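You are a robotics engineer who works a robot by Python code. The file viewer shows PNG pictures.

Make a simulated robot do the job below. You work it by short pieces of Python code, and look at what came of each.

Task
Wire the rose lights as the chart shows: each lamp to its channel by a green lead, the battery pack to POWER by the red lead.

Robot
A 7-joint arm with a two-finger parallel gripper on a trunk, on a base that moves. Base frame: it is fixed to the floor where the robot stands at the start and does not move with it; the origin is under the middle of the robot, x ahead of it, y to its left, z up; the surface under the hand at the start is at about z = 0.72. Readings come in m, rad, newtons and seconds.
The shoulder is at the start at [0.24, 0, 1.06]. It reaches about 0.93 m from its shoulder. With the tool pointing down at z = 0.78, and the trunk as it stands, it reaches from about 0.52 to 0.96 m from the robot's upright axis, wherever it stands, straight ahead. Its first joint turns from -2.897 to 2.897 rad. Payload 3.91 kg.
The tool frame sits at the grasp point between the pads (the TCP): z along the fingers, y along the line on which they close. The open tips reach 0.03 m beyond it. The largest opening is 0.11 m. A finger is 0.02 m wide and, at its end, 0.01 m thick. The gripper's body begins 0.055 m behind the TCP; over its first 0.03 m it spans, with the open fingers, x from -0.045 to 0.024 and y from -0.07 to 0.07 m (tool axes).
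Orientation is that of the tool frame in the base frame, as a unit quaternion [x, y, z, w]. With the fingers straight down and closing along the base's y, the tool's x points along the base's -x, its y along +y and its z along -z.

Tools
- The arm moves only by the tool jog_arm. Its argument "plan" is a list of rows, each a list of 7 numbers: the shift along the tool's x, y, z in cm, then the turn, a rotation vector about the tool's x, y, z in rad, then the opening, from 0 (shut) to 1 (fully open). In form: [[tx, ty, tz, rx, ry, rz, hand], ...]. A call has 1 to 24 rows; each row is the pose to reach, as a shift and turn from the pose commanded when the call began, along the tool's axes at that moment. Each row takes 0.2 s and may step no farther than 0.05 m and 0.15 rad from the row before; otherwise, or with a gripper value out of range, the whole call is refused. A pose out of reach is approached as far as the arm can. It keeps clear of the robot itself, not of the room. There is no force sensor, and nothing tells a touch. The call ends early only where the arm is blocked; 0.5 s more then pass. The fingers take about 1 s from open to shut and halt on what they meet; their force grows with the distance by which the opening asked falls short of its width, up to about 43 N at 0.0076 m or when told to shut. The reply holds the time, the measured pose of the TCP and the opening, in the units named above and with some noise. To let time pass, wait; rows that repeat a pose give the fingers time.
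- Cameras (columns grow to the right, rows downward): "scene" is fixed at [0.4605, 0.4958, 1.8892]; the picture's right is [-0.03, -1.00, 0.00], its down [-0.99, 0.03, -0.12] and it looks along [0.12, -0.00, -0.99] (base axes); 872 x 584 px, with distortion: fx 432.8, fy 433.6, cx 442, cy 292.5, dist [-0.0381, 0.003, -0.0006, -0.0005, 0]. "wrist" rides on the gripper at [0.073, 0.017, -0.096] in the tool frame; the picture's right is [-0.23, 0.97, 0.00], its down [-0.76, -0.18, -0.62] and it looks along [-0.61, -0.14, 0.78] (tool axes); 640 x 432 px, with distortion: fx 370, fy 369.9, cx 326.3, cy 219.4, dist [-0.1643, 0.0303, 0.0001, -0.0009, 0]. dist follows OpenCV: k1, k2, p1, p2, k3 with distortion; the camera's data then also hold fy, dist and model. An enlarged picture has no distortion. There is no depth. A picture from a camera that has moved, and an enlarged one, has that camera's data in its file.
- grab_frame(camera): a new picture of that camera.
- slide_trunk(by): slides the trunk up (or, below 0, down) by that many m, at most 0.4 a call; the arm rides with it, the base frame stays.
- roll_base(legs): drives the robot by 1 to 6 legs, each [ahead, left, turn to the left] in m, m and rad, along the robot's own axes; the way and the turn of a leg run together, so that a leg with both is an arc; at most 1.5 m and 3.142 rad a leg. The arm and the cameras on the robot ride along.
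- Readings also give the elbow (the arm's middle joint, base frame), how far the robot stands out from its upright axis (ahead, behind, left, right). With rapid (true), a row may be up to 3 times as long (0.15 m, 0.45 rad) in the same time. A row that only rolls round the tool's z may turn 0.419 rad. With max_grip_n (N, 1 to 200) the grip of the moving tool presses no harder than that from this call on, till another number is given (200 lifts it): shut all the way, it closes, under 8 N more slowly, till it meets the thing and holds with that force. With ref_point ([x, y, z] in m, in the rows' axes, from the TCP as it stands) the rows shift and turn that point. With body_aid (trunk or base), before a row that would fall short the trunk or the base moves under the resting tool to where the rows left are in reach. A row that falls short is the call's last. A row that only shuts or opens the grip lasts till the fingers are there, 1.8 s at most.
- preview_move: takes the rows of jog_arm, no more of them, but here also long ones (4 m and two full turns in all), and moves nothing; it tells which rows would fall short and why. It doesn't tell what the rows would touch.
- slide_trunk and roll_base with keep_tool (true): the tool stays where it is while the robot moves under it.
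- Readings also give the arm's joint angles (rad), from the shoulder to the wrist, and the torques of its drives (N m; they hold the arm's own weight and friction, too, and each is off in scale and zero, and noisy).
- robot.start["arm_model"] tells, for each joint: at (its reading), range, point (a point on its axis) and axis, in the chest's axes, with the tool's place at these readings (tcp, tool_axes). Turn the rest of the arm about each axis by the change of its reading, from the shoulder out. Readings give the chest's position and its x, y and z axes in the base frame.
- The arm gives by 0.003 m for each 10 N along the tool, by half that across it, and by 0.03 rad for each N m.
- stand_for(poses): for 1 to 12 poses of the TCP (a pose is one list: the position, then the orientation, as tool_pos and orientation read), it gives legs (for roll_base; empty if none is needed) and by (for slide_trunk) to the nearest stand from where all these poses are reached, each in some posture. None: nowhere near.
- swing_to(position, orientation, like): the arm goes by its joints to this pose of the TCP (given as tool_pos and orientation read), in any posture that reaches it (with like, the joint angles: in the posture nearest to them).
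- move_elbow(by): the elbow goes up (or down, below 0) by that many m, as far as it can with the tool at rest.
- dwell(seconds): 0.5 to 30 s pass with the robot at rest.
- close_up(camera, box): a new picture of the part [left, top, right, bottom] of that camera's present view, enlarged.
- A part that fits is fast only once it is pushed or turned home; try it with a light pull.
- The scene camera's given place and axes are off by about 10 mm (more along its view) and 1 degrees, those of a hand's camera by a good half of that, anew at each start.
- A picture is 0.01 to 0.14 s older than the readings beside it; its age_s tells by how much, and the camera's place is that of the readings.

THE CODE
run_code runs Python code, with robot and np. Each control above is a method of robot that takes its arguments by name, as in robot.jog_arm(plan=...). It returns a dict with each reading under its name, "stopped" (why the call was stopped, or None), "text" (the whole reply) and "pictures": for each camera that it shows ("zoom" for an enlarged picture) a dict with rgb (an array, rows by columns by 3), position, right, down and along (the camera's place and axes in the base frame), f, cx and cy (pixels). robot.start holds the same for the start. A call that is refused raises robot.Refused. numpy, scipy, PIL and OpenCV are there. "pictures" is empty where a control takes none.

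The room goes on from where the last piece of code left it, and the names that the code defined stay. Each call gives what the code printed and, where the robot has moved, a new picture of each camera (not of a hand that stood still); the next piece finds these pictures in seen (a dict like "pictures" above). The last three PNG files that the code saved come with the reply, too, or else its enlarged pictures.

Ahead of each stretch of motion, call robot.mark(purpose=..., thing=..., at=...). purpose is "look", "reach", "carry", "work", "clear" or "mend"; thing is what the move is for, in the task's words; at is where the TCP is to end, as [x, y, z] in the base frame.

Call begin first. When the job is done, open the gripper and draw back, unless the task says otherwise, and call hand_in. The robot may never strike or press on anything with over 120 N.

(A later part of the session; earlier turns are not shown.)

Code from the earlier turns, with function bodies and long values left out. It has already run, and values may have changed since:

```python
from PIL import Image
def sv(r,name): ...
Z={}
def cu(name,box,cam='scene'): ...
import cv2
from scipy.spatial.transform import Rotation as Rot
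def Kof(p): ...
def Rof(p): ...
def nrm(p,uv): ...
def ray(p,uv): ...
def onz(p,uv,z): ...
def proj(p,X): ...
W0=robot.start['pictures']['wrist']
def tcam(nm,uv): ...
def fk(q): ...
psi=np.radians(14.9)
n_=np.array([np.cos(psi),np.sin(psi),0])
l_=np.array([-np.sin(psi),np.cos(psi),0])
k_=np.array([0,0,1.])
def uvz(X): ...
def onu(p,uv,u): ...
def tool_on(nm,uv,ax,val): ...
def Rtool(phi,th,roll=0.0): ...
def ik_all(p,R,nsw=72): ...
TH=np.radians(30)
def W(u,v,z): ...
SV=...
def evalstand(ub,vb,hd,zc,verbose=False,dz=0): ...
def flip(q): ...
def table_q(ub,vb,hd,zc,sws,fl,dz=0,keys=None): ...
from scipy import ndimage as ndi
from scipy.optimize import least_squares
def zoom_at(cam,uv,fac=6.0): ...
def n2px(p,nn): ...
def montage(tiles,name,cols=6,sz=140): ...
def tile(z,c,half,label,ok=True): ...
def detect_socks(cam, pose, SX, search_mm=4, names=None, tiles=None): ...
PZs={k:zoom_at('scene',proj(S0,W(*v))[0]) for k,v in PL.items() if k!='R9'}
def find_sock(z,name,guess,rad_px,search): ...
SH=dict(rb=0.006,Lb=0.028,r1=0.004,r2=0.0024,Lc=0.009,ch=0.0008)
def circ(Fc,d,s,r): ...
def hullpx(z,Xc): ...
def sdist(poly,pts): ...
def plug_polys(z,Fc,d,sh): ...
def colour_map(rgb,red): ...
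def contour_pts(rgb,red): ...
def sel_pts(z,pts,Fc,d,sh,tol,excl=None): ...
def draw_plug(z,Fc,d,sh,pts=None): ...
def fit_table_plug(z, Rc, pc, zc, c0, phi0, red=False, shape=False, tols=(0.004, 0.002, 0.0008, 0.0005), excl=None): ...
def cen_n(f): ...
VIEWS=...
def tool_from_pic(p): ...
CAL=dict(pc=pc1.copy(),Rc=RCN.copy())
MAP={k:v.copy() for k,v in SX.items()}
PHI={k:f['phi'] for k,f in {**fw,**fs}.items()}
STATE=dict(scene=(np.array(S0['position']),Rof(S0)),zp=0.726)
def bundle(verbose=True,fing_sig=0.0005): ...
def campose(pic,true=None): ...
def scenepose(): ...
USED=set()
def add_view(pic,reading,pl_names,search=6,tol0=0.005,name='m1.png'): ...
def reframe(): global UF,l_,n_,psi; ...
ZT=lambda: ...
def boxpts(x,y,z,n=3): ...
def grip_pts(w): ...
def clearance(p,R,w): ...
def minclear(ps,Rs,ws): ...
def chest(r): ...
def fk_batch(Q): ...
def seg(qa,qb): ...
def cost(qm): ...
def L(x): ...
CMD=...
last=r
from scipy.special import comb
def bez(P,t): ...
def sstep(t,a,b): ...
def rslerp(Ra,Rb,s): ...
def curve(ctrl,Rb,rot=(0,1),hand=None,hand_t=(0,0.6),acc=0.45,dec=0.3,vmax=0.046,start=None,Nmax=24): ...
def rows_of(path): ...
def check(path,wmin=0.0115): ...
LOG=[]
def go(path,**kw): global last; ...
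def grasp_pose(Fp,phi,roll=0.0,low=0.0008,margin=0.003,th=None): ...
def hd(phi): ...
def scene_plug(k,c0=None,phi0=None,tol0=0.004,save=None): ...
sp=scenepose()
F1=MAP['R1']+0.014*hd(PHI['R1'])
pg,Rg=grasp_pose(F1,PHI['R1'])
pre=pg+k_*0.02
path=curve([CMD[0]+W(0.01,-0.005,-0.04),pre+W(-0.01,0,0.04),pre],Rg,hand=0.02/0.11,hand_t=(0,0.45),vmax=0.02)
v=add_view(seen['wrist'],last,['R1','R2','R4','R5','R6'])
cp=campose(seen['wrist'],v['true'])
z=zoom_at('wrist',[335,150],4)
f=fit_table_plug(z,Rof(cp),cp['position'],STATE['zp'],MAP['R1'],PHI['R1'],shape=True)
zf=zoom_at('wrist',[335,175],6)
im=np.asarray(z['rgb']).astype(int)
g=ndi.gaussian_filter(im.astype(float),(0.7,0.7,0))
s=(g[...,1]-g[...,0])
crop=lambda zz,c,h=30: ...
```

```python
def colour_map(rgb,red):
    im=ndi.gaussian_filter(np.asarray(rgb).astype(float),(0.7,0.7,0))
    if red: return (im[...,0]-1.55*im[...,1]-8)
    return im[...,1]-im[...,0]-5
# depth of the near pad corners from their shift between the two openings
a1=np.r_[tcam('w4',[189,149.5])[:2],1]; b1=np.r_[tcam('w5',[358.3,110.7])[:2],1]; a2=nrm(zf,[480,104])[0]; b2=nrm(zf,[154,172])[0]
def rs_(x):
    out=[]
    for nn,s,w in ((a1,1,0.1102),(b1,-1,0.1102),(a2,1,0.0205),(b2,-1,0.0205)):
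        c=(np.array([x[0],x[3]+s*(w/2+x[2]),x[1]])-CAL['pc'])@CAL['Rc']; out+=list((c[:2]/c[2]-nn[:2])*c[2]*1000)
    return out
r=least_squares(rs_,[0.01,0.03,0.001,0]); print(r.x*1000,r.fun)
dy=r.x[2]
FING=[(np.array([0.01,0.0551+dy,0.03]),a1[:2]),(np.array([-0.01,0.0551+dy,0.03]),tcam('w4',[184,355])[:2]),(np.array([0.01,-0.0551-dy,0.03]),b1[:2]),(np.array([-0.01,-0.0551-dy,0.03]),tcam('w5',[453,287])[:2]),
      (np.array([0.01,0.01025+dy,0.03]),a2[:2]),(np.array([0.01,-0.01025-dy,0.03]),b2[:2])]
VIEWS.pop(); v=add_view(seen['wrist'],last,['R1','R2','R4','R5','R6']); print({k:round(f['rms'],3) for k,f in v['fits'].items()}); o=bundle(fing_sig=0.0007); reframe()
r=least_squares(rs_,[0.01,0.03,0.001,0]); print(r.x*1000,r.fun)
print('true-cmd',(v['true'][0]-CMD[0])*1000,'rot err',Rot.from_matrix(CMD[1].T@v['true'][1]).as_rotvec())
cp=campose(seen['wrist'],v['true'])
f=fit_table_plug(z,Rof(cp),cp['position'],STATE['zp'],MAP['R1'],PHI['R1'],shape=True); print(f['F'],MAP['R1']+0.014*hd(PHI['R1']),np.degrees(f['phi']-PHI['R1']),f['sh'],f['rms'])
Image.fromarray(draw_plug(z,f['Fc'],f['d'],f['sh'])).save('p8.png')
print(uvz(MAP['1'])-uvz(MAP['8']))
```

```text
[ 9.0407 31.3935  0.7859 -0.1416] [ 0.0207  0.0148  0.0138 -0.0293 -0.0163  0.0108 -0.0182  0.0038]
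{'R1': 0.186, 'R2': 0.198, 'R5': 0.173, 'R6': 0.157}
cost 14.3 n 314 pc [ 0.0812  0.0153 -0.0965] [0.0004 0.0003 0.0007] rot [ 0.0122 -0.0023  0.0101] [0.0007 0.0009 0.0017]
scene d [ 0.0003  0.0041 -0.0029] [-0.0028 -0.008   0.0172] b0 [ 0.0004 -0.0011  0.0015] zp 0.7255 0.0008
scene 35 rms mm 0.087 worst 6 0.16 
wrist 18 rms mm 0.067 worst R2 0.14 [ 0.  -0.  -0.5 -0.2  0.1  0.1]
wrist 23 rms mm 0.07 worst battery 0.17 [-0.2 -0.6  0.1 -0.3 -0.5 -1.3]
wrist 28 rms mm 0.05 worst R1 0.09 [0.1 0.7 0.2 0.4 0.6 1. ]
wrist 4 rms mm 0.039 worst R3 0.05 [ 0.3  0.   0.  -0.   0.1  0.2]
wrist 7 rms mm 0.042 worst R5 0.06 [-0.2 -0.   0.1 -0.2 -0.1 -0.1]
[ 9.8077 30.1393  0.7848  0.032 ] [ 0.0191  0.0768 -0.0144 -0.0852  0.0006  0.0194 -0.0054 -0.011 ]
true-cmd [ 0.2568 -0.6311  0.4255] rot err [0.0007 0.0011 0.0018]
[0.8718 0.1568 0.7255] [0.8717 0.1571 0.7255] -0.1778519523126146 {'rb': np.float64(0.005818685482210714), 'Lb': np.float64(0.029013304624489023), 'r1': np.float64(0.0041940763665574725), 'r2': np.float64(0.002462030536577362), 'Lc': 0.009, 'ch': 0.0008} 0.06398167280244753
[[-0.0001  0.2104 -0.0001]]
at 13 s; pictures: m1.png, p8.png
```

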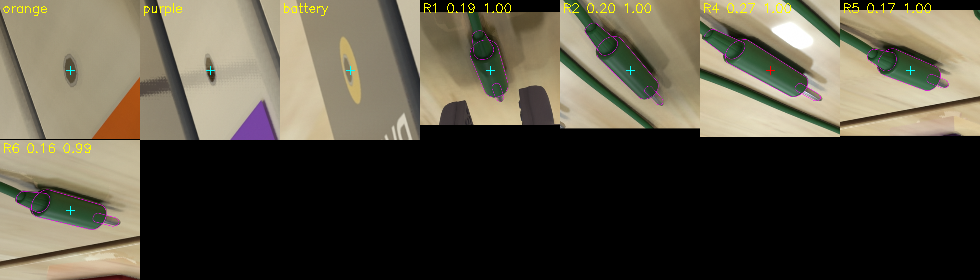

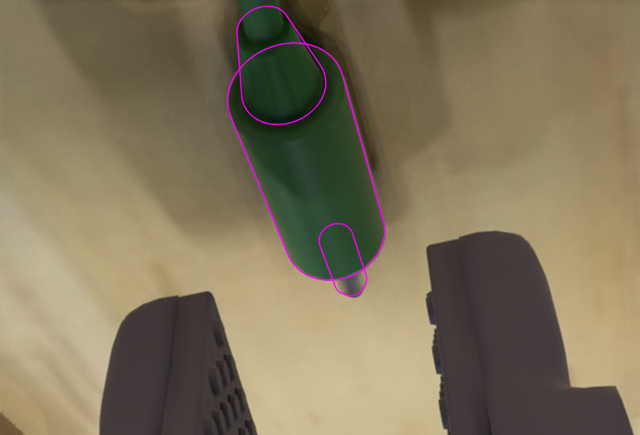

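```python
def fit_shape(items):
    keys=['rb','Lb','r1','r2','ch']; sh0=dict(SH,rb=0.0058,Lb=0.0285)
    x=np.r_[[sh0[k] for k in keys],np.concatenate([[f['F'][0],f['F'][1],f['phi']] for z,f in items])]
    Rc=Rof(cp); pc=cp['position']
    def unp(x,i):
        s=dict(sh0); s.update(zip(keys,x[:5])); y=x[5+3*i:8+3*i]; return (np.array([y[0],y[1],STATE['zp']])-pc)@Rc,hd(y[2])@Rc,s
    cps=[contour_pts(z['rgb'],False) for z,f in items]
    for it in range(2):
        Ps=[sel_pts(z,cps[i],*unp(x,i),0.0005*z['f']/f['Fc'][2])[::3] for i,(z,f) in enumerate(items)]
        def res(x):
            o=[]
            for i,(z,f) in enumerate(items):
                Fc,d,s=unp(x,i); b,c=plug_polys(z,Fc,d,s); o.append(np.minimum(sdist(b,Ps[i]),sdist(c,Ps[i]))/z['f']*Fc[2]*1000)
            return np.concatenate(o)
        r=least_squares(res,x,loss='soft_l1',f_scale=0.1,x_scale=1e-3); x=r.x
    return dict(zip(keys,x[:5])),np.sqrt(np.mean(r.fun**2))
items=[]
for k in ('R1','R2','R4'):
    zz=zoom_at('wrist',proj(cp,MAP[k])[0],3.5); items.append((zz,fit_table_plug(zz,Rof(cp),cp['position'],STATE['zp'],MAP[k],PHI[k])))
shp,e=fit_shape(items); print(shp,e)
SH.update(shp)
f=fit_table_plug(z,Rof(cp),cp['position'],STATE['zp'],MAP['R1'],PHI['R1']); print(f['F'],f['rms'])
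pg,Rg=grasp_pose(f['F'],PHI['R1'],low=0.0009); pg=pg-(v['true'][0]-CMD[0]); print((pg-CMD[0])*1000)
path=curve([pg],Rg,vmax=0.009,acc=0.6,dec=0.35); path+=[(pg,Rg,0.0)]
print(len(path),check(path))
robot.mark(purpose='reach',thing='green lead 1, right plug',at=L(pg))
go(path)
```

```text
{'rb': np.float64(0.005891693068685978), 'Lb': np.float64(0.028192003607781367), 'r1': np.float64(0.004038147519584405), 'r2': np.float64(0.0025942715223835878), 'ch': np.float64(0.000491070845974261)} 0.11821715227811559
[0.8717 0.1572 0.7255] 0.09339886587969956
[ -0.2095   1.9168 -19.3052]
5 {'f_table': np.float64(0.5), 'b_table': np.float64(46.7), 'f_face': np.float64(40.6), 'b_face': np.float64(8.2), 'wall': np.float64(90.8), 'left': np.float64(605.0)}
t 14.9 rows 5 err mm [-0.9  1.3 -0.1] w 0.0101 q [ 0.88  1.4  -1.96  1.09  1.07 -1.33  2.  ] tau [-0.26, 20.43, 7.08, -0.48, -0.48, -0.3, 0.07] trunk 0.017
at 15 s; pictures: scene, wrist, 261_zoom.png, 262_zoom.png, 263_zoom.png
```

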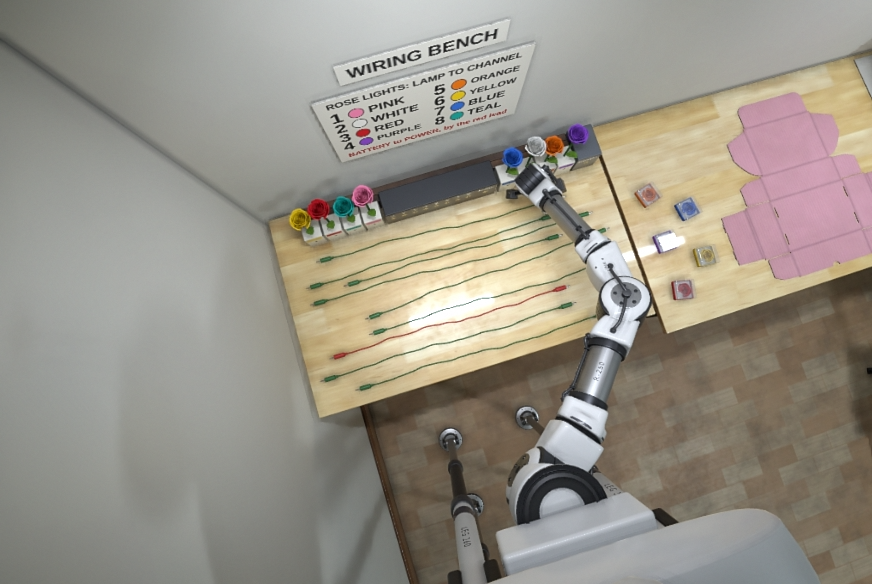

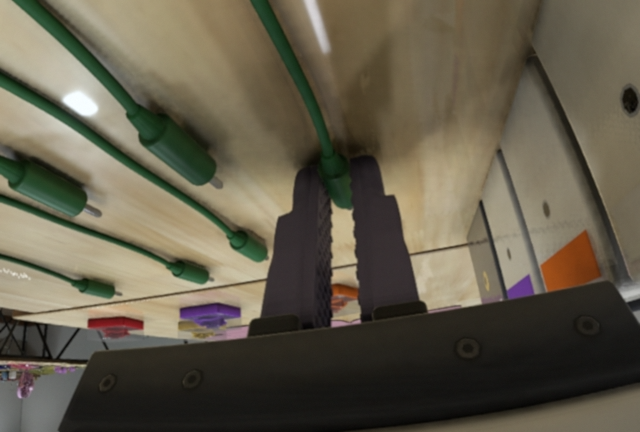

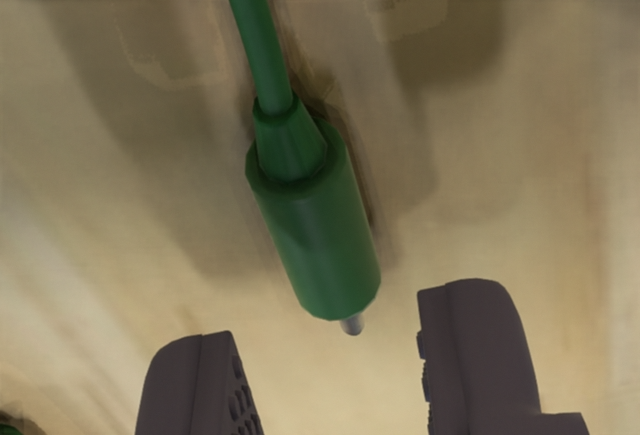

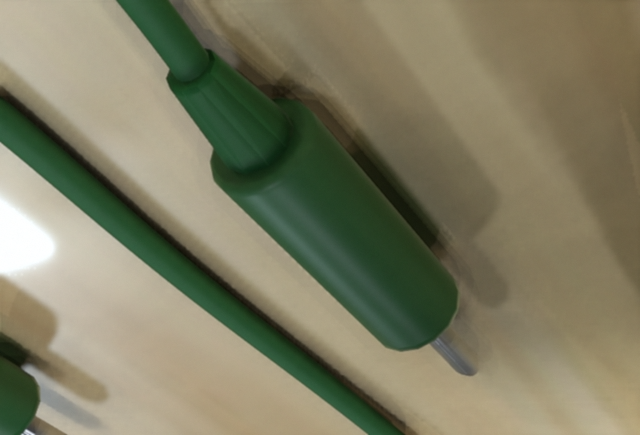

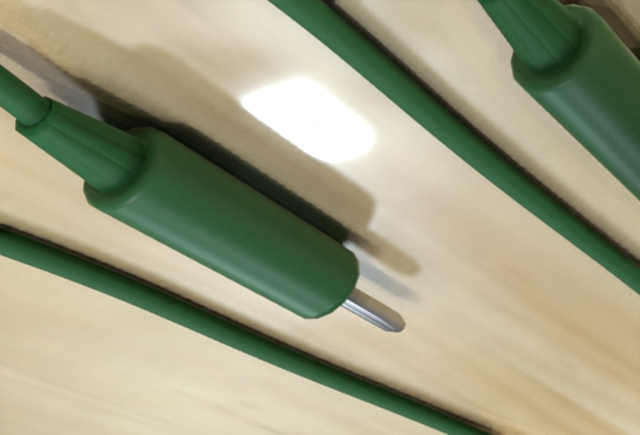

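```python
SH.update(rb=0.00582,Lb=0.0282,ch=0.0005,r1=0.004,r2=0.00255)
def tool2cam(X): return (np.asarray(X)-CAL['pc'])@CAL['Rc']
def finger_excl(z,w,grow=0.0006):
    polys=[]
    for s in (1,-1):
        y0=w/2-grow
        polys.append(hullpx(z,tool2cam(boxpts((-0.0105,0.0105),(s*y0,s*(w/2+0.012)),(-0.03,0.03+grow),2))))
    return lambda pts: (sdist(polys[0],pts)<0)|(sdist(polys[1],pts)<0), polys
def hand_dir(pitch,yaw=0.0):
    # plug axis in tool coords; pitch>0: tip up when the tool leans by TH
    a=TH-pitch; return np.array([-np.cos(a)*np.cos(yaw),np.sin(yaw),np.sin(a)*np.cos(yaw)])
def fit_hand(z,w,F0,red=False,sig_h=0.0007,sig_pitch=0.03,pitch0=0.0,sig_a=0.003,tols=(0.002,0.001,0.0005,0.0004)):
    pts=contour_pts(z['rgb'],red); ex,polys=finger_excl(z,w); x=np.r_[F0,pitch0,0.0]; d0=hand_dir(0); up=np.array([-np.sin(TH),0,-np.cos(TH)])
    G0=F0-d0*0.018
    unp=lambda x:(tool2cam(x[:3]),hand_dir(x[3],x[4])@CAL['Rc'])
    for tol in tols:
        Fc,d=unp(x); sc=z['f']/Fc[2]; P=sel_pts(z,pts,Fc,d,SH,tol*sc,ex); P=P[::max(1,len(P)//300)]
        if len(P)<30: return None
        wgt=np.sqrt(12/len(P))/0.06
        def res(x):
            Fc,d=unp(x); b,c=plug_polys(z,Fc,d,SH); e=np.minimum(sdist(b,P),sdist(c,P))/sc*1000
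            e=np.sign(e)*np.sqrt(2*(tol*250)**2*(np.sqrt(1+(e/(tol*250))**2)-1))
            G=x[:3]-hand_dir(x[3],x[4])*0.018
            return np.r_[e*wgt,G[1]/0.0004,x[4]/0.015,(G-G0)@up/sig_h,(G-G0)@d0/sig_a,(x[3]-pitch0)/sig_pitch]
        r=least_squares(res,x,x_scale=[1e-3]*3+[0.03]*2,jac='3-point'); x=r.x
    Fc,d=unp(x); dt=hand_dir(x[3],x[4]); G=x[:3]-dt*0.018
    J=r.jac; C=np.linalg.inv(J.T@J); tipJ=np.c_[np.eye(3),up*0.013,[0,0.013,0]]
    return dict(F=x[:3],d=dt,pitch=x[3],yaw=x[4],Fc=Fc,dc=d,P=P,rms=float(np.sqrt(np.mean((r.fun[:-5]/wgt)**2))),dh=(G-G0)@up,da=(G-G0)@d0,y=G[1],sd_up=np.sqrt(up@tipJ@C@tipJ.T@up),sd_pitch=np.sqrt(C[3,3]),polys=polys)
def hand_str(h): return 'F %s pitch %.1f(%.1f) yaw %.1f dh %.2f da %.2f y %.2f rms %.3f n %d sd_up %.2f'%((h['F']*1000).round(2),np.degrees(h['pitch']),np.degrees(h['sd_pitch']),np.degrees(h['yaw']),h['dh']*1e3,h['da']*1e3,h['y']*1e3,h['rms'],len(h['P']),h['sd_up']*1e3)
Fn=np.array([0.01,0,0.03])+hand_dir(0)*(0.003+0.02*np.cos(TH))+np.array([-np.sin(TH),0,-np.cos(TH)])*(0.00575-0.0009); print(Fn)
zh=zoom_at('wrist',[338,178],5.0)
h=fit_hand(zh,last['width'],Fn); print(hand_str(h))
h2=fit_hand(zh,last['width'],Fn,sig_h=0.005,sig_pitch=0.2); print(hand_str(h2))
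Image.fromarray(np.hstack([draw_plug(zh,h['Fc'],h['dc'],SH,h['P']),np.asarray(zh['rgb'])])).save('p8.png')
v=add_view(seen['wrist'],last,['R2','R4','R5','R6']); o=bundle(fing_sig=0.0007); reframe()
print('true-cmd',(v['true'][0]-CMD[0])*1000,'rot err',Rot.from_matrix(CMD[1].T@v['true'][1]).as_rotvec())
print('plug world',v['true'][0]+v['true'][1]@h['F'],MAP['R1']+0.0141*hd(PHI['R1']),v['true'][1]@h['d'])
```

```text
[-0.01   0.     0.036]
F [-11.15   0.21  34.53] pitch 1.9(0.6) yaw 1.2 dh 1.20 da 0.27 y -0.16 rms 0.101 n 201 sd_up 0.26
F [-10.05   0.38  33.16] pitch 0.7(0.9) yaw 0.8 dh 2.22 da -1.37 y 0.11 rms 0.074 n 188 sd_up 0.42
cost 17.0 n 336 pc [ 0.0811  0.0153 -0.0965] [0.0004 0.0003 0.0007] rot [ 0.012  -0.0023  0.0103] [0.0007 0.0007 0.0016]
scene d [ 0.0003  0.0039 -0.0031] [-0.0025 -0.0079  0.0168] b0 [ 0.0003 -0.0009  0.0013] zp 0.7256 0.0007
scene 35 rms mm 0.09 worst 6 0.16 
wrist 18 rms mm 0.069 worst R2 0.13 [ 0.  -0.  -0.6 -0.3  0.   0.1]
wrist 23 rms mm 0.073 worst battery 0.18 [-0.2 -0.6  0.1 -0.4 -0.6 -1.4]
wrist 28 rms mm 0.049 worst 8 0.09 [0.1 0.7 0.2 0.4 0.5 0.9]
wrist 4 rms mm 0.038 worst R3 0.06 [ 0.   0.1 -0.  -0.1  0.1  0.1]
wrist 7 rms mm 0.054 worst purple 0.09 [-0.5  0.1  0.1 -0.3  0.1 -0.5]
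wrist 8 rms mm 0.042 worst purple 0.07 [ 0.5 -0.3  0.1  0.4 -0.3  0.6]
true-cmd [ 0.513   0.3319 -0.3685] rot err [0.0003 0.0003 0.0012]
plug world [0.8722 0.158  0.7265] [0.8715 0.1571 0.7256] [ 0.2681 -0.9628  0.033 ]
at 15 s; pictures: p8.png, m1.png
```

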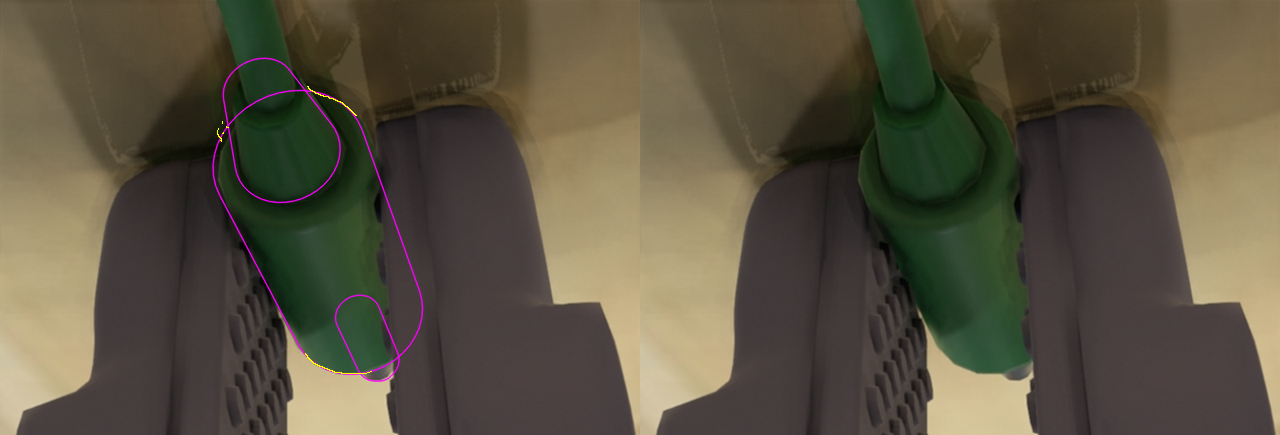

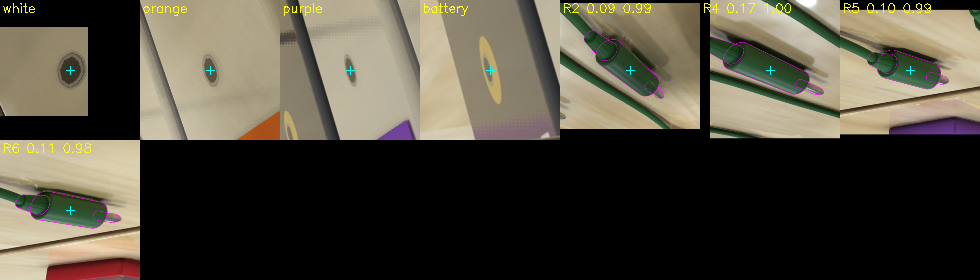

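```python
pt,Rt=v['true']; Fw=MAP['R1']+0.0141*hd(PHI['R1']); Fprior=Rt.T@(Fw-pt); Fprior[1]=0; print(Fprior*1000,Fn*1000)
def finger_excl(z,w,grow=0.0005):
    poly=hullpx(z,tool2cam(boxpts((-0.0105,0.0105),(w/2-grow,w/2+0.012),(-0.03,0.03+grow),2)))
    return (lambda pts: sdist(poly,pts)<0), [poly]
PIN=0.013
def pre_pose(sock,Ft,gap=0.012,side=0.0055):
    R=Rtool(psi,TH); return MAP[sock]-n_*(PIN+gap)+l_*side-R@Ft,R
def carry_path(sock,Ft,lift=0.07,rot=(0.12,0.8),back=0.07):
    p1,R1=pre_pose(sock,Ft); a=uvz(CMD[0])[0]; b=uvz(p1)[0]; um=min(a[0],UF-0.10)
    ctrl=[CMD[0]+k_*lift*0.7,W(um,a[1]+0.1*(b[1]-a[1]),a[2]+lift*1.3),W(b[0]-back,b[1]-0.1*(b[1]-a[1]),b[2]+lift*0.6),p1-n_*back*0.55+k_*0.004,p1]
    return curve(ctrl,R1,rot=rot)
path=carry_path('1',Fprior); print(len(path),check(path)); print(uvz([x[0] for x in path]).round(3).tolist())
print(robot.preview_move(plan=rows_of(path))['text'])
USED.add('R1')
robot.mark(purpose='carry',thing='green lead 1 plug to channel 1',at=L(path[-1][0]))
go(path)
```

```text
[-11.27     0.      35.7122] [-10.0231   0.      35.96  ]
15 {'f_table': np.float64(20.1), 'b_table': np.float64(66.4), 'f_face': np.float64(28.8), 'b_face': np.float64(10.2), 'wall': np.float64(93.0), 'left': np.float64(270.6)}
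[[0.88, -0.06, 0.771], [0.873, -0.037, 0.791], [0.867, -0.009, 0.802], [0.862, 0.022, 0.809], [0.858, 0.055, 0.814], [0.854, 0.09, 0.816], [0.851, 0.127, 0.818], [0.849, 0.164, 0.818], [0.848, 0.202, 0.816], [0.849, 0.24, 0.814], [0.851, 0.279, 0.81], [0.855, 0.319, 0.804], [0.866, 0.356, 0.795], [0.882, 0.376, 0.787], [0.895, 0.379, 0.784]]
every row is in reach
t 18.3 rows 15 err mm [ 1.   0.8 -0. ] w 0.0101 q [ 0.53  1.51 -2.    1.69  0.88 -1.01  1.44] tau [0.29, 16.83, 9.01, 0.65, -0.56, 0.11, 0.09] trunk 0.017
at 19 s; pictures: scene, wrist
```

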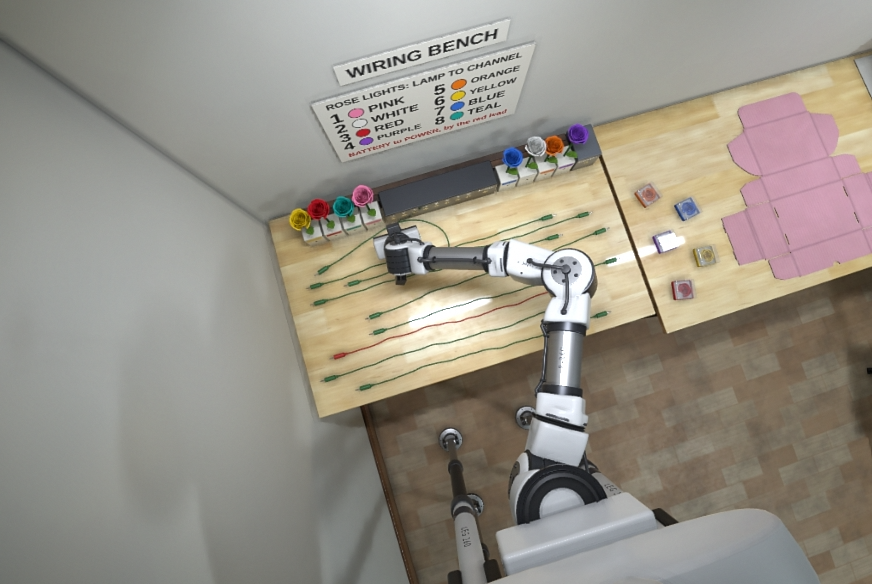

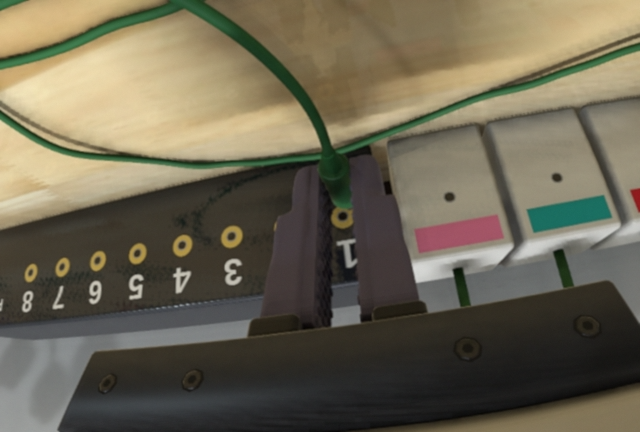

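```python
v=add_view(seen['wrist'],last,[],search=4); print(list(v['obs'])); o=bundle(fing_sig=0.0007); reframe()
print('true-cmd',(v['true'][0]-CMD[0])*1000,'rot err',Rot.from_matrix(CMD[1].T@v['true'][1]).as_rotvec())
zh=zoom_at('wrist',[338,190],4.5)
h=fit_hand(zh,last['width'],Fprior); print(hand_str(h))
h2=fit_hand(zh,last['width'],Fprior,sig_h=0.005,sig_pitch=0.2); print(hand_str(h2))
Image.fromarray(np.hstack([draw_plug(zh,h['Fc'],h['dc'],SH,h['P']),np.asarray(zh['rgb'])])).save('p8.png')
pt,Rt=v['true']
for hh in (h,h2): print('tip - socket (u,v,z) mm',uvz(pt+Rt@(hh['F']+hh['d']*PIN)-MAP['1'])*1000,'dir',uvz(Rt@hh['d']))
```

```text
['teal', 'pink', '3', '4', '5', '6', '7', '8']
cost 18.4 n 358 pc [ 0.0811  0.0153 -0.0965] [0.0004 0.0003 0.0006] rot [ 0.0121 -0.0021  0.0099] [0.0006 0.0007 0.0013]
scene d [ 0.0006  0.0039 -0.003 ] [-0.0025 -0.0077  0.0169] b0 [ 0.0003 -0.0009  0.0011] zp 0.7254 0.0006
scene 35 rms mm 0.091 worst orange 0.16 
wrist 18 rms mm 0.066 worst R2 0.12 [ 0.  -0.  -0.6 -0.2  0.1  0. ]
wrist 23 rms mm 0.075 worst battery 0.17 [-0.2 -0.6  0.  -0.3 -0.5 -1.7]
wrist 28 rms mm 0.049 worst R1 0.09 [0.2 0.7 0.2 0.5 0.6 0.5]
wrist 4 rms mm 0.037 worst R3 0.06 [ 0.1  0.1 -0.1 -0.1  0.1  0.1]
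wrist 7 rms mm 0.058 worst purple 0.09 [-0.4  0.1 -0.  -0.3  0.  -0.5]
wrist 8 rms mm 0.043 worst purple 0.07 [ 0.6 -0.3 -0.1  0.4 -0.5  0.5]
wrist 8 rms mm 0.018 worst 8 0.03 [-0.2  0.1  0.6 -0.7 -0.2  0.5]
true-cmd [ 1.0432 -0.1344  0.1092] rot err [ 0.0022 -0.0003 -0.0005]
F [-11.47   0.28  34.9 ] pitch 1.7(0.4) yaw 0.6 dh 0.27 da -0.22 y 0.08 rms 0.129 n 355 sd_up 0.21
F [-11.54   0.33  34.94] pitch 1.9(0.5) yaw 0.8 dh 0.22 da -0.14 y 0.08 rms 0.135 n 366 sd_up 0.24
tip - socket (u,v,z) mm [[-11.3638   5.4233   1.5522]] dir [[0.9995 0.0105 0.03  ]]
tip - socket (u,v,z) mm [[-11.2826   5.5059   1.5822]] dir [[0.9994 0.0132 0.0328]]
at 19 s; pictures: m1.png, p8.png
```

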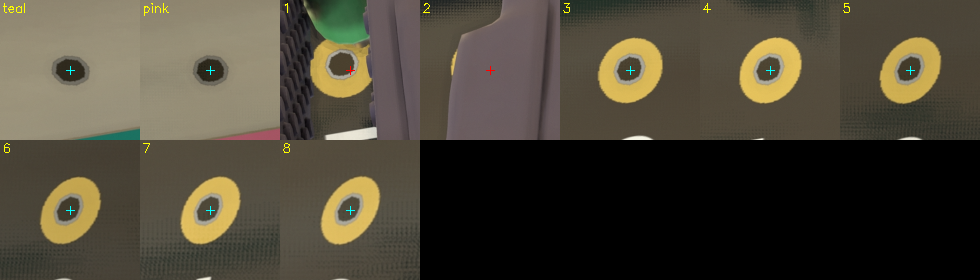

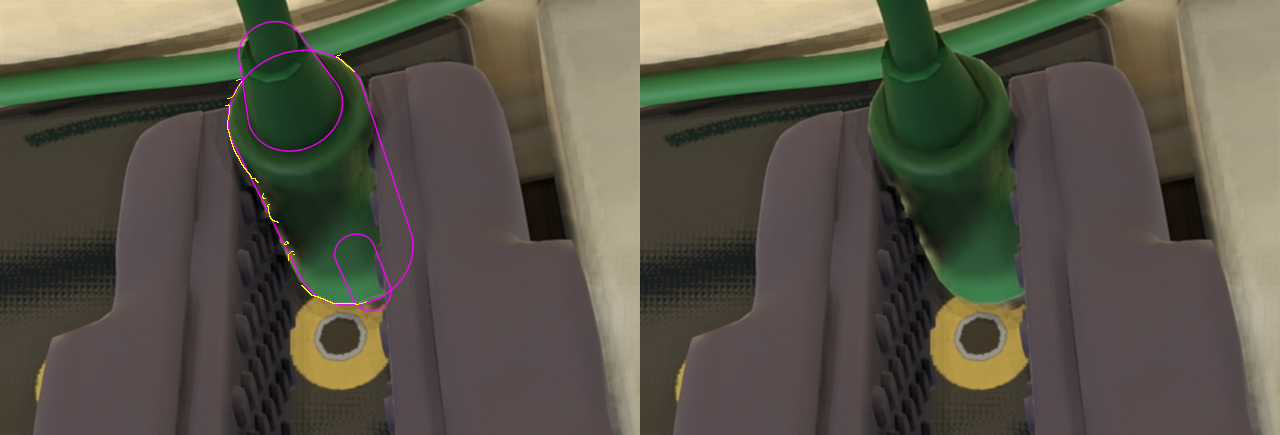

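```python
def enh(rgb,g=0.6,s=1.0):
    a=np.asarray(rgb).astype(float)/255; return (np.clip(a*s,0,1)**g*255).astype(np.uint8)
z6=zoom_at('wrist',[338,180],6)
Image.fromarray(cv2.resize(enh(z6['rgb'],0.8,1.8)[:,170:470],None,fx=2.2,fy=2.2,interpolation=cv2.INTER_CUBIC)).save('a.png')
Image.fromarray(cv2.resize(enh(items[2][0]['rgb'],0.8,1.4)[60:360,:440],None,fx=2.2,fy=2.2,interpolation=cv2.INTER_CUBIC)).save('b.png')
zs=robot.close_up(camera='scene',box=[305,195,460,299])['pictures']['zoom']; Image.fromarray(np.asarray(zs['rgb'])).save('c.png')
```

```text
at 19 s; pictures: a.png, b.png, c.png
```

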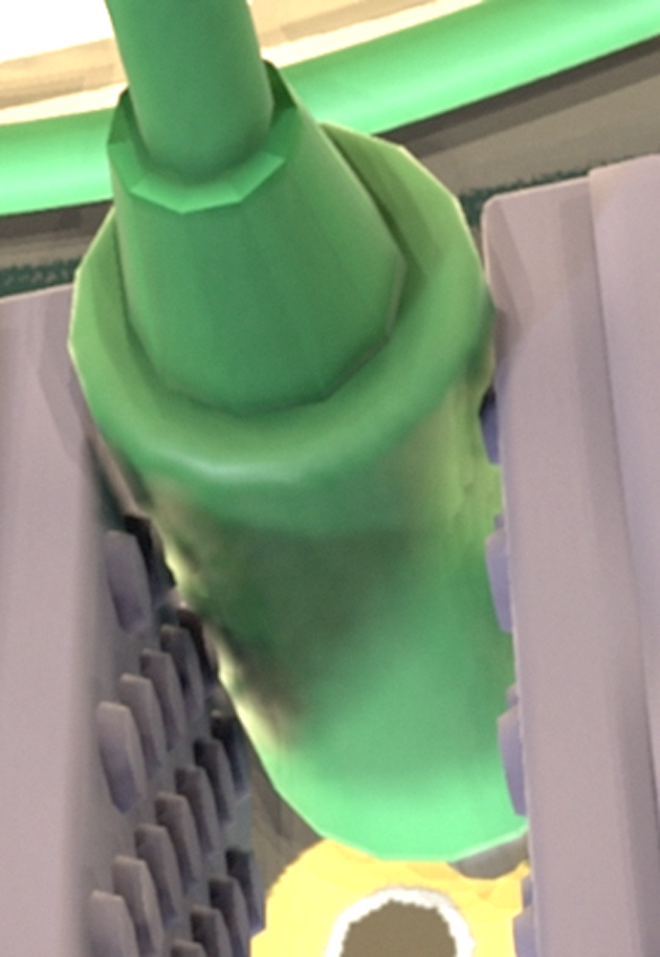

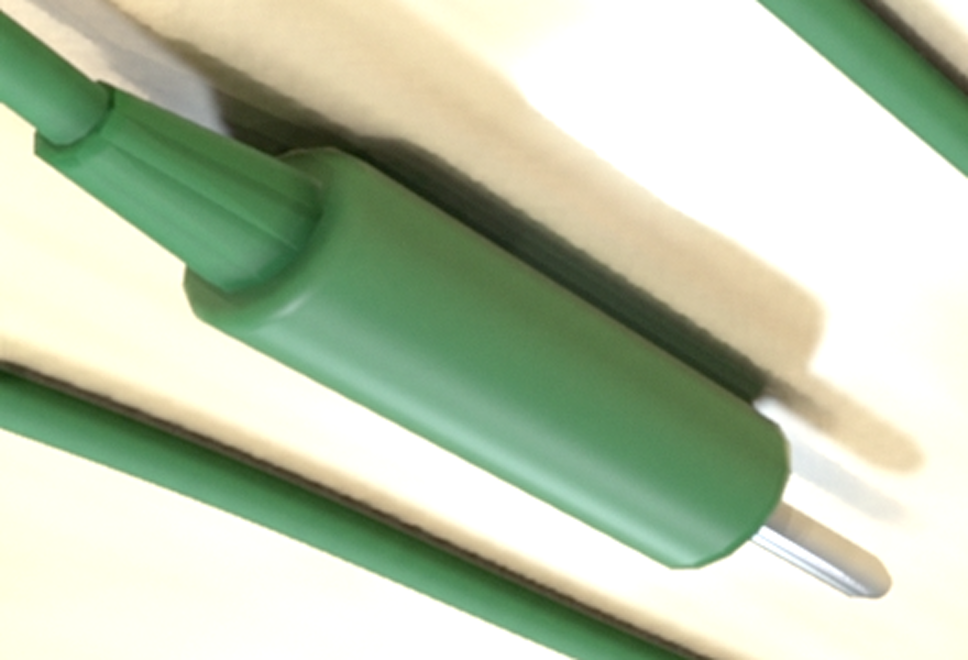

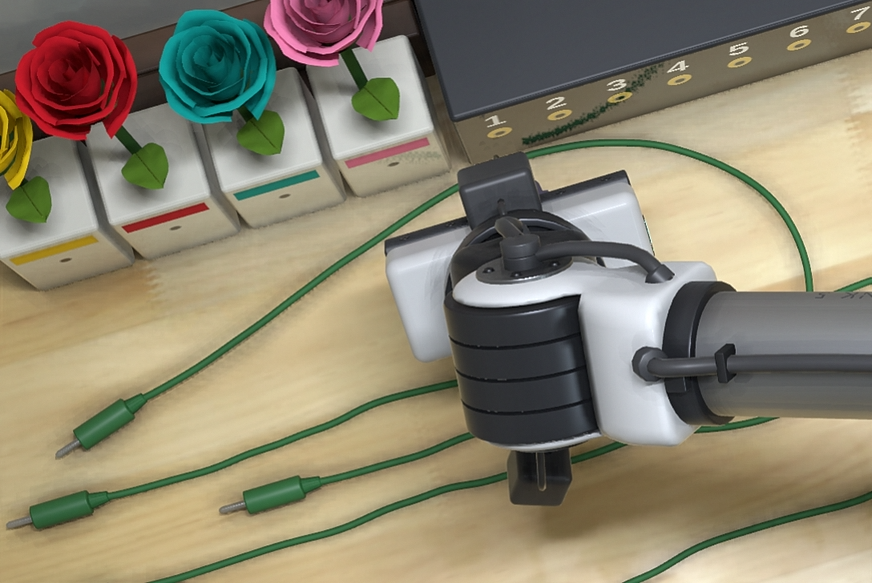

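```python
vpre=VIEWS[-3]; cpp=campose(W0,vpre['true'])
outs=[]
for k,(zz,f) in zip(('R1','R2','R4'),items):
    f=fit_table_plug(zz,Rof(cpp),cpp['position'],STATE['zp'],MAP[k],PHI[k]); print(k,f['rms'],f['F']-MAP[k]-0.0141*hd(PHI[k]),np.degrees(f['phi']-PHI[k]))
    z2=dict(zz); c=n2px(zz,cen_n(f)); s=2.2; x0,y0=c[0]-215,c[1]-165
    z2['rgb']=cv2.warpAffine(enh(zz['rgb'],0.8,1.7),np.array([[s,0,-s*x0],[0,s,-s*y0]]),(900,700),flags=cv2.INTER_CUBIC); z2.update(f=zz['f']*s,cx=(zz['cx']-x0)*s,cy=(zz['cy']-y0)*s)
    im=draw_plug(z2,f['Fc'],f['d'],SH); ring=hullpx(z2,circ(f['Fc'],f['d'],-SH['Lb']-SH['Lc'],SH['r2'])); cv2.polylines(im,[(ring*16).astype(np.int32)],True,(0,0,255),1,cv2.LINE_AA,4)
    Image.fromarray(im).save('o_%s.png'%k)
```

```text
R1 0.07416035060803028 [-0.0001  0.0003  0.    ] -0.20490053938972033
R2 0.10729842024780291 [0.0001 0.0002 0.    ] 0.17560111536725403
R4 0.16539458636590806 [-0.0001  0.0001  0.    ] -0.4402555648578616
at 19 s; pictures: o_R1.png, o_R2.png, o_R4.png
```

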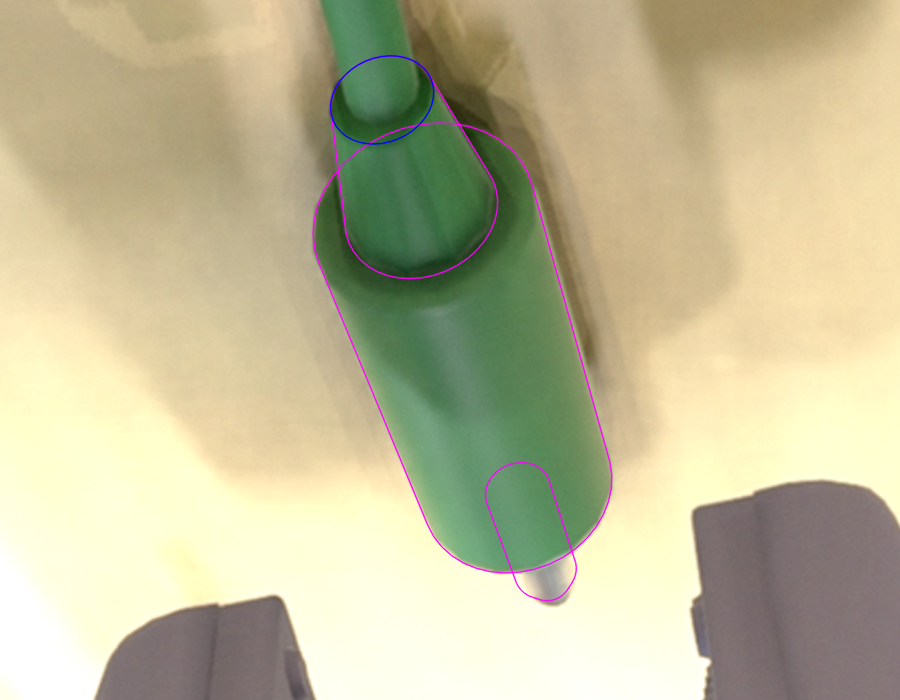

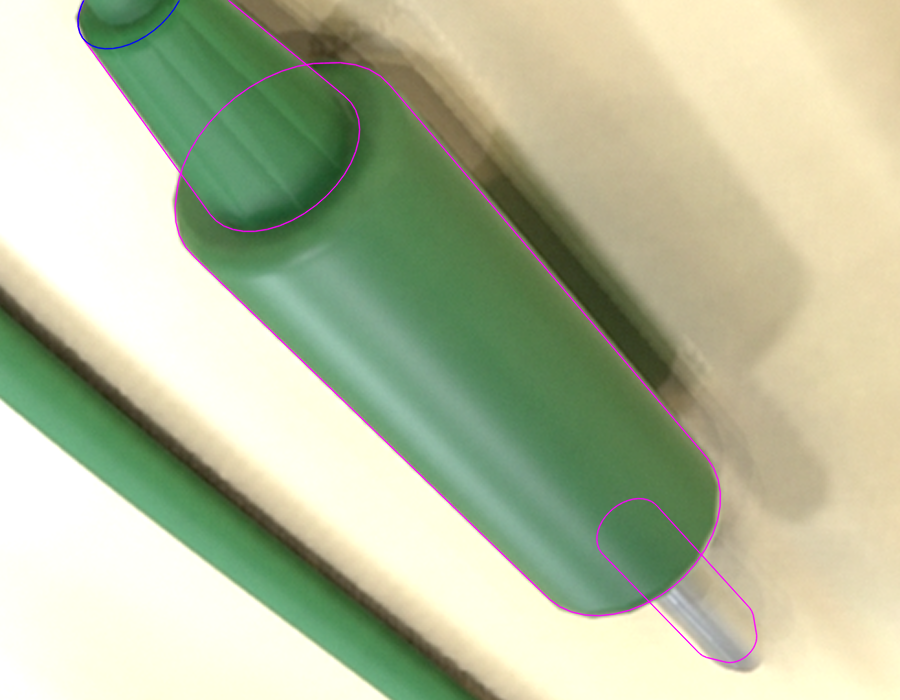

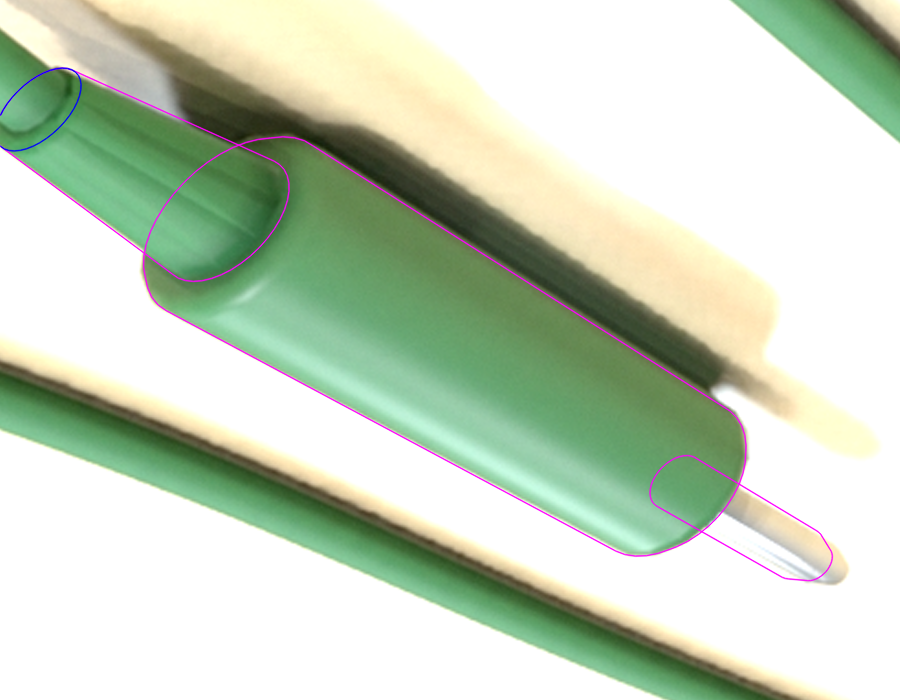

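```python
PIN=0.0133
def px(z,Xc): return np.c_[z['f']*Xc[:,0]/Xc[:,2]+z['cx'],z['f']*Xc[:,1]/Xc[:,2]+z['cy']]
def ringpts(Fc,d,s,r,ang,upc):
    a=upc-d*(upc@d); a/=np.linalg.norm(a); b=np.cross(d,a); return Fc+d*s+r*(np.outer(np.cos(ang),a)+np.outer(np.sin(ang),b))
def resample(poly,step):
    P=np.vstack([poly,poly[:1]]); s=np.r_[0,np.cumsum(np.linalg.norm(np.diff(P,axis=0),axis=1))]; t=np.arange(0,s[-1],step)
    f=lambda t:np.c_[np.interp(t%s[-1],s,P[:,0]),np.interp(t%s[-1],s,P[:,1])]
    Q=f(t); Tn=f(t+2)-f(t-2); Nn=np.c_[Tn[:,1],-Tn[:,0]]; Nn/=np.linalg.norm(Nn,axis=1,keepdims=True)
    if np.mean(((Q-poly.mean(0))*Nn).sum(1))<0: Nn=-Nn
    return Q,Nn
def model_polys(z,Fc,d):
    b,c=plug_polys(z,Fc,d,SH); return [b,c,hullpx(z,circ(Fc,d,-SH['Lb']-SH['Lc'],SH['r2']))]
def edge_obs(z,lg,gm,Fc,d,rng_px,ex):
    polys=model_polys(z,Fc,d); out=[]
    cab=hullpx(z,np.vstack([circ(Fc,d,-SH['Lb']-SH['Lc'],0.0019),circ(Fc,d,-SH['Lb']-SH['Lc']-0.01,0.0024)]))
    pin=hullpx(z,np.vstack([circ(Fc,d,0,0.002),circ(Fc,d,PIN,0.0018)])); ts=np.arange(-rng_px,rng_px+0.01,0.5)
    for i,pl in enumerate(polys):
        Q,Nn=resample(pl,3.0)
        if i==0: ok=(sdist(polys[1],Q)>3)&(sdist(cab,Q)>3)&(sdist(pin,Q)>0)
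        elif i==1: ok=(sdist(polys[0],Q)>3)&(sdist(polys[2],Q)>4)
        else: ok=sdist(cab,Q)>2
        ok&=~ex(Q)
        for q,nn in zip(Q[ok],Nn[ok]):
            S=q+np.outer(ts,nn); prof=np.array([ndi.map_coordinates(lg[...,c],[S[:,1],S[:,0]],order=1,mode='nearest') for c in range(3)])
            g=np.linalg.norm(np.gradient(prof,axis=1),axis=0); j=int(np.argmax(g*np.exp(-0.5*(ts/(1.2*rng_px))**2)))
            if j in (0,len(ts)-1) or g[j]<0.012: continue
            den=g[j-1]-2*g[j]+g[j+1]; off=0.5*(g[j-1]-g[j+1])/den if den<0 else 0
            out.append((i,q+nn*(ts[j]+0.5*np.clip(off,-1,1)),min(1.0,g[j]/0.04)))
    return out
def fit_hand2(z,w,F0,x0=None,sig_h=0.0008,sig_a=0.0012,sig_pitch=0.05,rngs=(0.0010,0.0006,0.0004,0.0003),red=False):
    im=ndi.gaussian_filter(np.asarray(z['rgb']).astype(float),(1.0,1.0,0)); lg=np.sqrt(im+4)/4; ex,_=finger_excl(z,w)
    exl=hullpx(z,tool2cam(boxpts((-0.0105,0.0105),(-w/2+0.0002,-w/2-0.002),(-0.03,0.0265),2)))
    ex2=lambda P: ex(P)|(sdist(exl,P)<0)
    x=np.r_[F0,0,0] if x0 is None else x0.copy(); d0=hand_dir(0); up=np.array([-np.sin(TH),0,-np.cos(TH)]); G0=F0-d0*0.018
    unp=lambda x:(tool2cam(x[:3]),hand_dir(x[3],x[4])@CAL['Rc'])
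    for rr in rngs:
        Fc,d=unp(x); sc=z['f']/(Fc[2]-0.012); ob=edge_obs(z,lg,None,Fc,d,rr*sc,ex2)
        if len(ob)<20: return None
        idx=np.array([o[0] for o in ob]); P=np.array([o[1] for o in ob]); wt=np.sqrt(np.array([o[2] for o in ob])); c=rr*250
        def res(x,raw=False):
            Fc,d=unp(x); pls=model_polys(z,Fc,d); e=np.zeros(len(P))
            for i in range(3):
                if (idx==i).any(): e[idx==i]=sdist(pls[i],P[idx==i])/sc*1000
            if raw: return e
            e=np.sign(e)*c*np.sqrt(np.log1p((e/c)**2)); G=x[:3]-hand_dir(x[3],x[4])*0.018
            return np.r_[e*wt*np.sqrt(20/len(P))/0.05,G[1]/0.0004,x[4]/0.015,(G-G0)@up/sig_h,(G-G0)@d0/sig_a,x[3]/sig_pitch]
        r=least_squares(res,x,x_scale=[1e-3]*3+[0.03]*2,jac='3-point'); x=r.x
    Fc,d=unp(x); dt=hand_dir(x[3],x[4]); G=x[:3]-dt*0.018; C=np.linalg.inv(r.jac.T@r.jac); tipJ=np.c_[np.eye(3),up*PIN,[0,PIN,0]]
    return dict(x=x,F=x[:3],d=dt,pitch=x[3],yaw=x[4],Fc=Fc,dc=d,P=P,rms=float(np.median(np.abs(res(x,True)))),dh=(G-G0)@up,da=(G-G0)@d0,y=G[1],sd_up=np.sqrt(up@tipJ@C@tipJ.T@up),sd_pitch=np.sqrt(C[3,3]))
def show_hand(z,h,name='p8.png',s=2.0):
    c=px(z,(h['Fc']-h['dc']*0.014)[None])[0]; x0,y0=c[0]-150,c[1]-185
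    z2=dict(z); z2['rgb']=cv2.warpAffine(enh(z['rgb'],0.8,1.5),np.array([[s,0,-s*x0],[0,s,-s*y0]]),(600,860),flags=cv2.INTER_CUBIC); z2.update(f=z['f']*s,cx=(z['cx']-x0)*s,cy=(z['cy']-y0)*s)
    im=z2['rgb'].copy(); pin=hullpx(z2,np.vstack([circ(h['Fc'],h['dc'],0,0.00175),circ(h['Fc'],h['dc'],0.011,0.00175),circ(h['Fc'],h['dc'],PIN,0.0007)]))
    for pl in model_polys(z2,h['Fc'],h['dc'])+[pin]: cv2.polylines(im,[(pl*16).astype(np.int32)],True,(255,0,255),1,cv2.LINE_AA,4)
    for p in ((h['P']-[x0,y0])*s).astype(int): cv2.circle(im,tuple(p),1,(255,255,0),-1)
    Image.fromarray(im).save(name); return im
z5=zoom_at('wrist',[338,184],5.0)
for kw in (dict(),dict(sig_h=0.005,sig_a=0.005),dict(sig_a=0.0003)):
    h=fit_hand2(z5,last['width'],Fprior,**kw); print(hand_str(h)); print('tip - socket (u,v,z) mm',uvz(pt+Rt@(h['F']+h['d']*PIN)-MAP['1'])*1000,'dir',uvz(Rt@h['d']))
h=fit_hand2(z5,last['width'],Fprior); show_hand(z5,h);
```

```text
F [-11.4   -0.13  35.24] pitch 0.7(0.1) yaw -0.2 dh 0.24 da -0.13 y -0.05 rms 0.044 n 110 sd_up 0.19
tip - socket (u,v,z) mm [[-10.9556   4.8086   1.0028]] dir [[ 0.9999 -0.0048  0.0132]]
F [-11.31  -0.12  35.13] pitch 0.7(0.2) yaw -0.2 dh 0.31 da -0.25 y -0.04 rms 0.042 n 113 sd_up 0.22
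tip - socket (u,v,z) mm [[-11.0841   4.8235   1.0515]] dir [[ 0.9999 -0.0047  0.0126]]
F [-11.45  -0.15  35.33] pitch 0.7(0.1) yaw -0.3 dh 0.19 da -0.04 y -0.07 rms 0.044 n 111 sd_up 0.13
tip - socket (u,v,z) mm [[-10.8655   4.7858   0.9558]] dir [[ 0.9999 -0.0051  0.0134]]
at 19 s; pictures: p8.png
```

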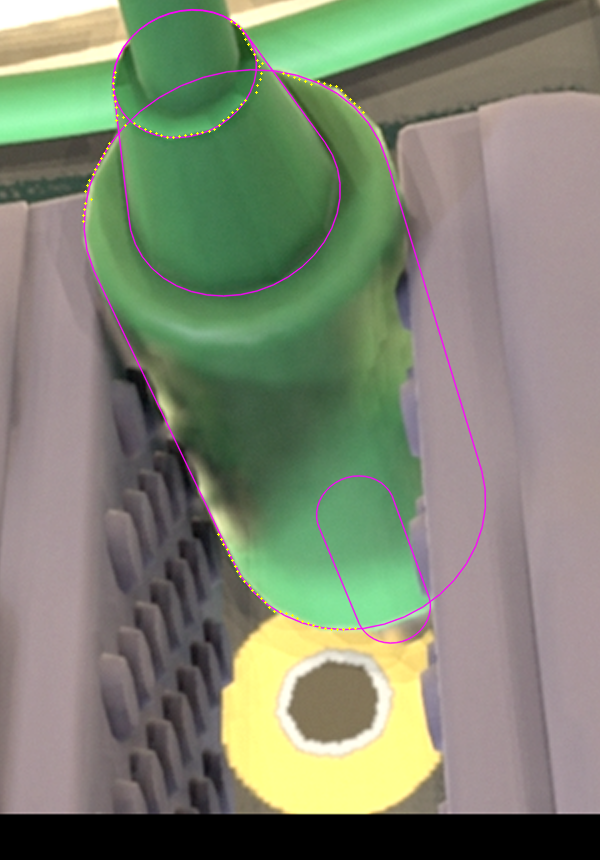

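```python
print({k:uvz(MAP[k])[0].round(4).tolist() for k in SV})
def aligned(true,h,sock,depth):
    # commanded pose that puts the pin tip 'depth' past the socket face, axis square to it
    pt,Rt=true; d=Rt@h['d']; ax=np.cross(d,n_); dR=Rot.from_rotvec(ax).as_matrix()
    tipt=h['F']+h['d']*PIN; Rn=dR@Rt; pn=MAP[sock]+n_*depth-Rn@tipt
    return CMD[0]+(pn-pt),dR@CMD[1]
p1,R1=aligned(v['true'],h,'1',-0.0025)
path=curve([(CMD[0]+p1)/2+l_*((p1-CMD[0])@l_)*0.5,p1],R1,vmax=0.005,acc=0.7,dec=0.5); print(len(path),(p1-CMD[0])*1000)
robot.mark(purpose='work',thing='green lead 1 plug into channel 1',at=L(p1+n_*0.016))
go(path)
def locate(search=3,names=None,show='m1.png',sp=0.0008,sr=0.0012):
    pic=robot.grab_frame(camera='wrist')['pictures']['wrist']; pt,Rt=tool_from_pic(pic); pt=(pt+np.array(last['tool_pos']))/2
    cp=campose(pic,(pt,Rt)); tl=[]
    ob=detect_socks('wrist',cp,{k:MAP[k] for k in SV if k not in USED and np.linalg.norm(MAP[k]-cp['position'])<0.27},search,names=names,tiles=tl)
    if show: montage(tl,show,cols=7)
    ks=list(ob); X=np.array([MAP[k] for k in ks]).reshape(-1,3); N=np.array([ob[k]['n'] for k in ks]).reshape(-1,2)
    def pose(x): return pt+x[:3],Rot.from_rotvec(x[3:]).as_matrix()@Rt
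    def res(x):
        p,R=pose(x); c=(X-p-R@CAL['pc'])@(R@CAL['Rc']); return np.r_[((c[:,:2]/c[:,2:]-N)*c[:,2:]/0.0001).ravel(),x[:3]/sp,x[3:]/sr]
    r=least_squares(res,np.zeros(6),x_scale=1e-3,loss='soft_l1',f_scale=2); tr=pose(r.x)
    print('locate',ks,'res mm',(np.abs(r.fun[:-6]).max()*0.1).round(2) if ks else None,'true-cmd uvz',uvz(tr[0]-CMD[0])[0].round(5)*1000,'rot',(uvz(Rot.from_matrix(tr[1]@CMD[1].T).as_rotvec())[0]*1000).round(1))
    return tr,pic
tr,pic=locate()
z5=zoom_at('wrist',[338,184],5.0); h1=fit_hand2(z5,last['width'],Fprior,x0=h['x']); print(hand_str(h1)); show_hand(z5,h1)
print('tip - socket (u,v,z) mm',uvz(tr[0]+tr[1]@(h1['F']+h1['d']*PIN)-MAP['1'])*1000,'dir',uvz(tr[1]@h1['d']))
```

```text
{'yellow': [0.9472, 0.5889, 0.7586], 'red': [0.947, 0.5349, 0.7588], 'teal': [0.9471, 0.4808, 0.7588], 'pink': [0.9469, 0.4267, 0.7589], '1': [0.9475, 0.3738, 0.7589], '2': [0.9475, 0.3438, 0.759], '3': [0.9475, 0.3137, 0.7589], '4': [0.9475, 0.2837, 0.7589], '5': [0.9476, 0.2535, 0.7589], '6': [0.9476, 0.2236, 0.7589], '7': [0.9475, 0.1937, 0.7589], '8': [0.9476, 0.1634, 0.7589], 'POWER': [0.9476, 0.1154, 0.7589], 'blue': [0.9471, 0.0504, 0.759], 'white': [0.947, -0.0036, 0.7592], 'orange': [0.947, -0.0576, 0.7592], 'purple': [0.947, -0.1115, 0.7592], 'battery': [0.9474, -0.1766, 0.7592]}
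3 [ 9.8305 -2.3588 -0.4659]
t 20.4 rows 3 err mm [-0.5  0.3  0.6] w 0.0101 q [ 0.53  1.51 -2.    1.65  0.91 -0.99  1.4 ] tau [-0.64, 17.08, 9.18, 0.21, -0.44, 0.13, 0.05] trunk 0.017
locate ['teal', 'pink', '3', '4', '5', '6', '7'] res mm 0.03 true-cmd uvz [ 0.51  0.42 -0.31] rot [ 1.7 -0.3 -4.5]
F [-10.83   0.02  34.41] pitch 0.6(0.1) yaw -0.2 dh 0.72 da -1.03 y 0.09 rms 0.041 n 113 sd_up 0.18
tip - socket (u,v,z) mm [[-3.851   0.93    0.0029]] dir [[ 1.     -0.0036 -0.0023]]
at 20 s; pictures: scene, wrist, m1.png, p8.png
```

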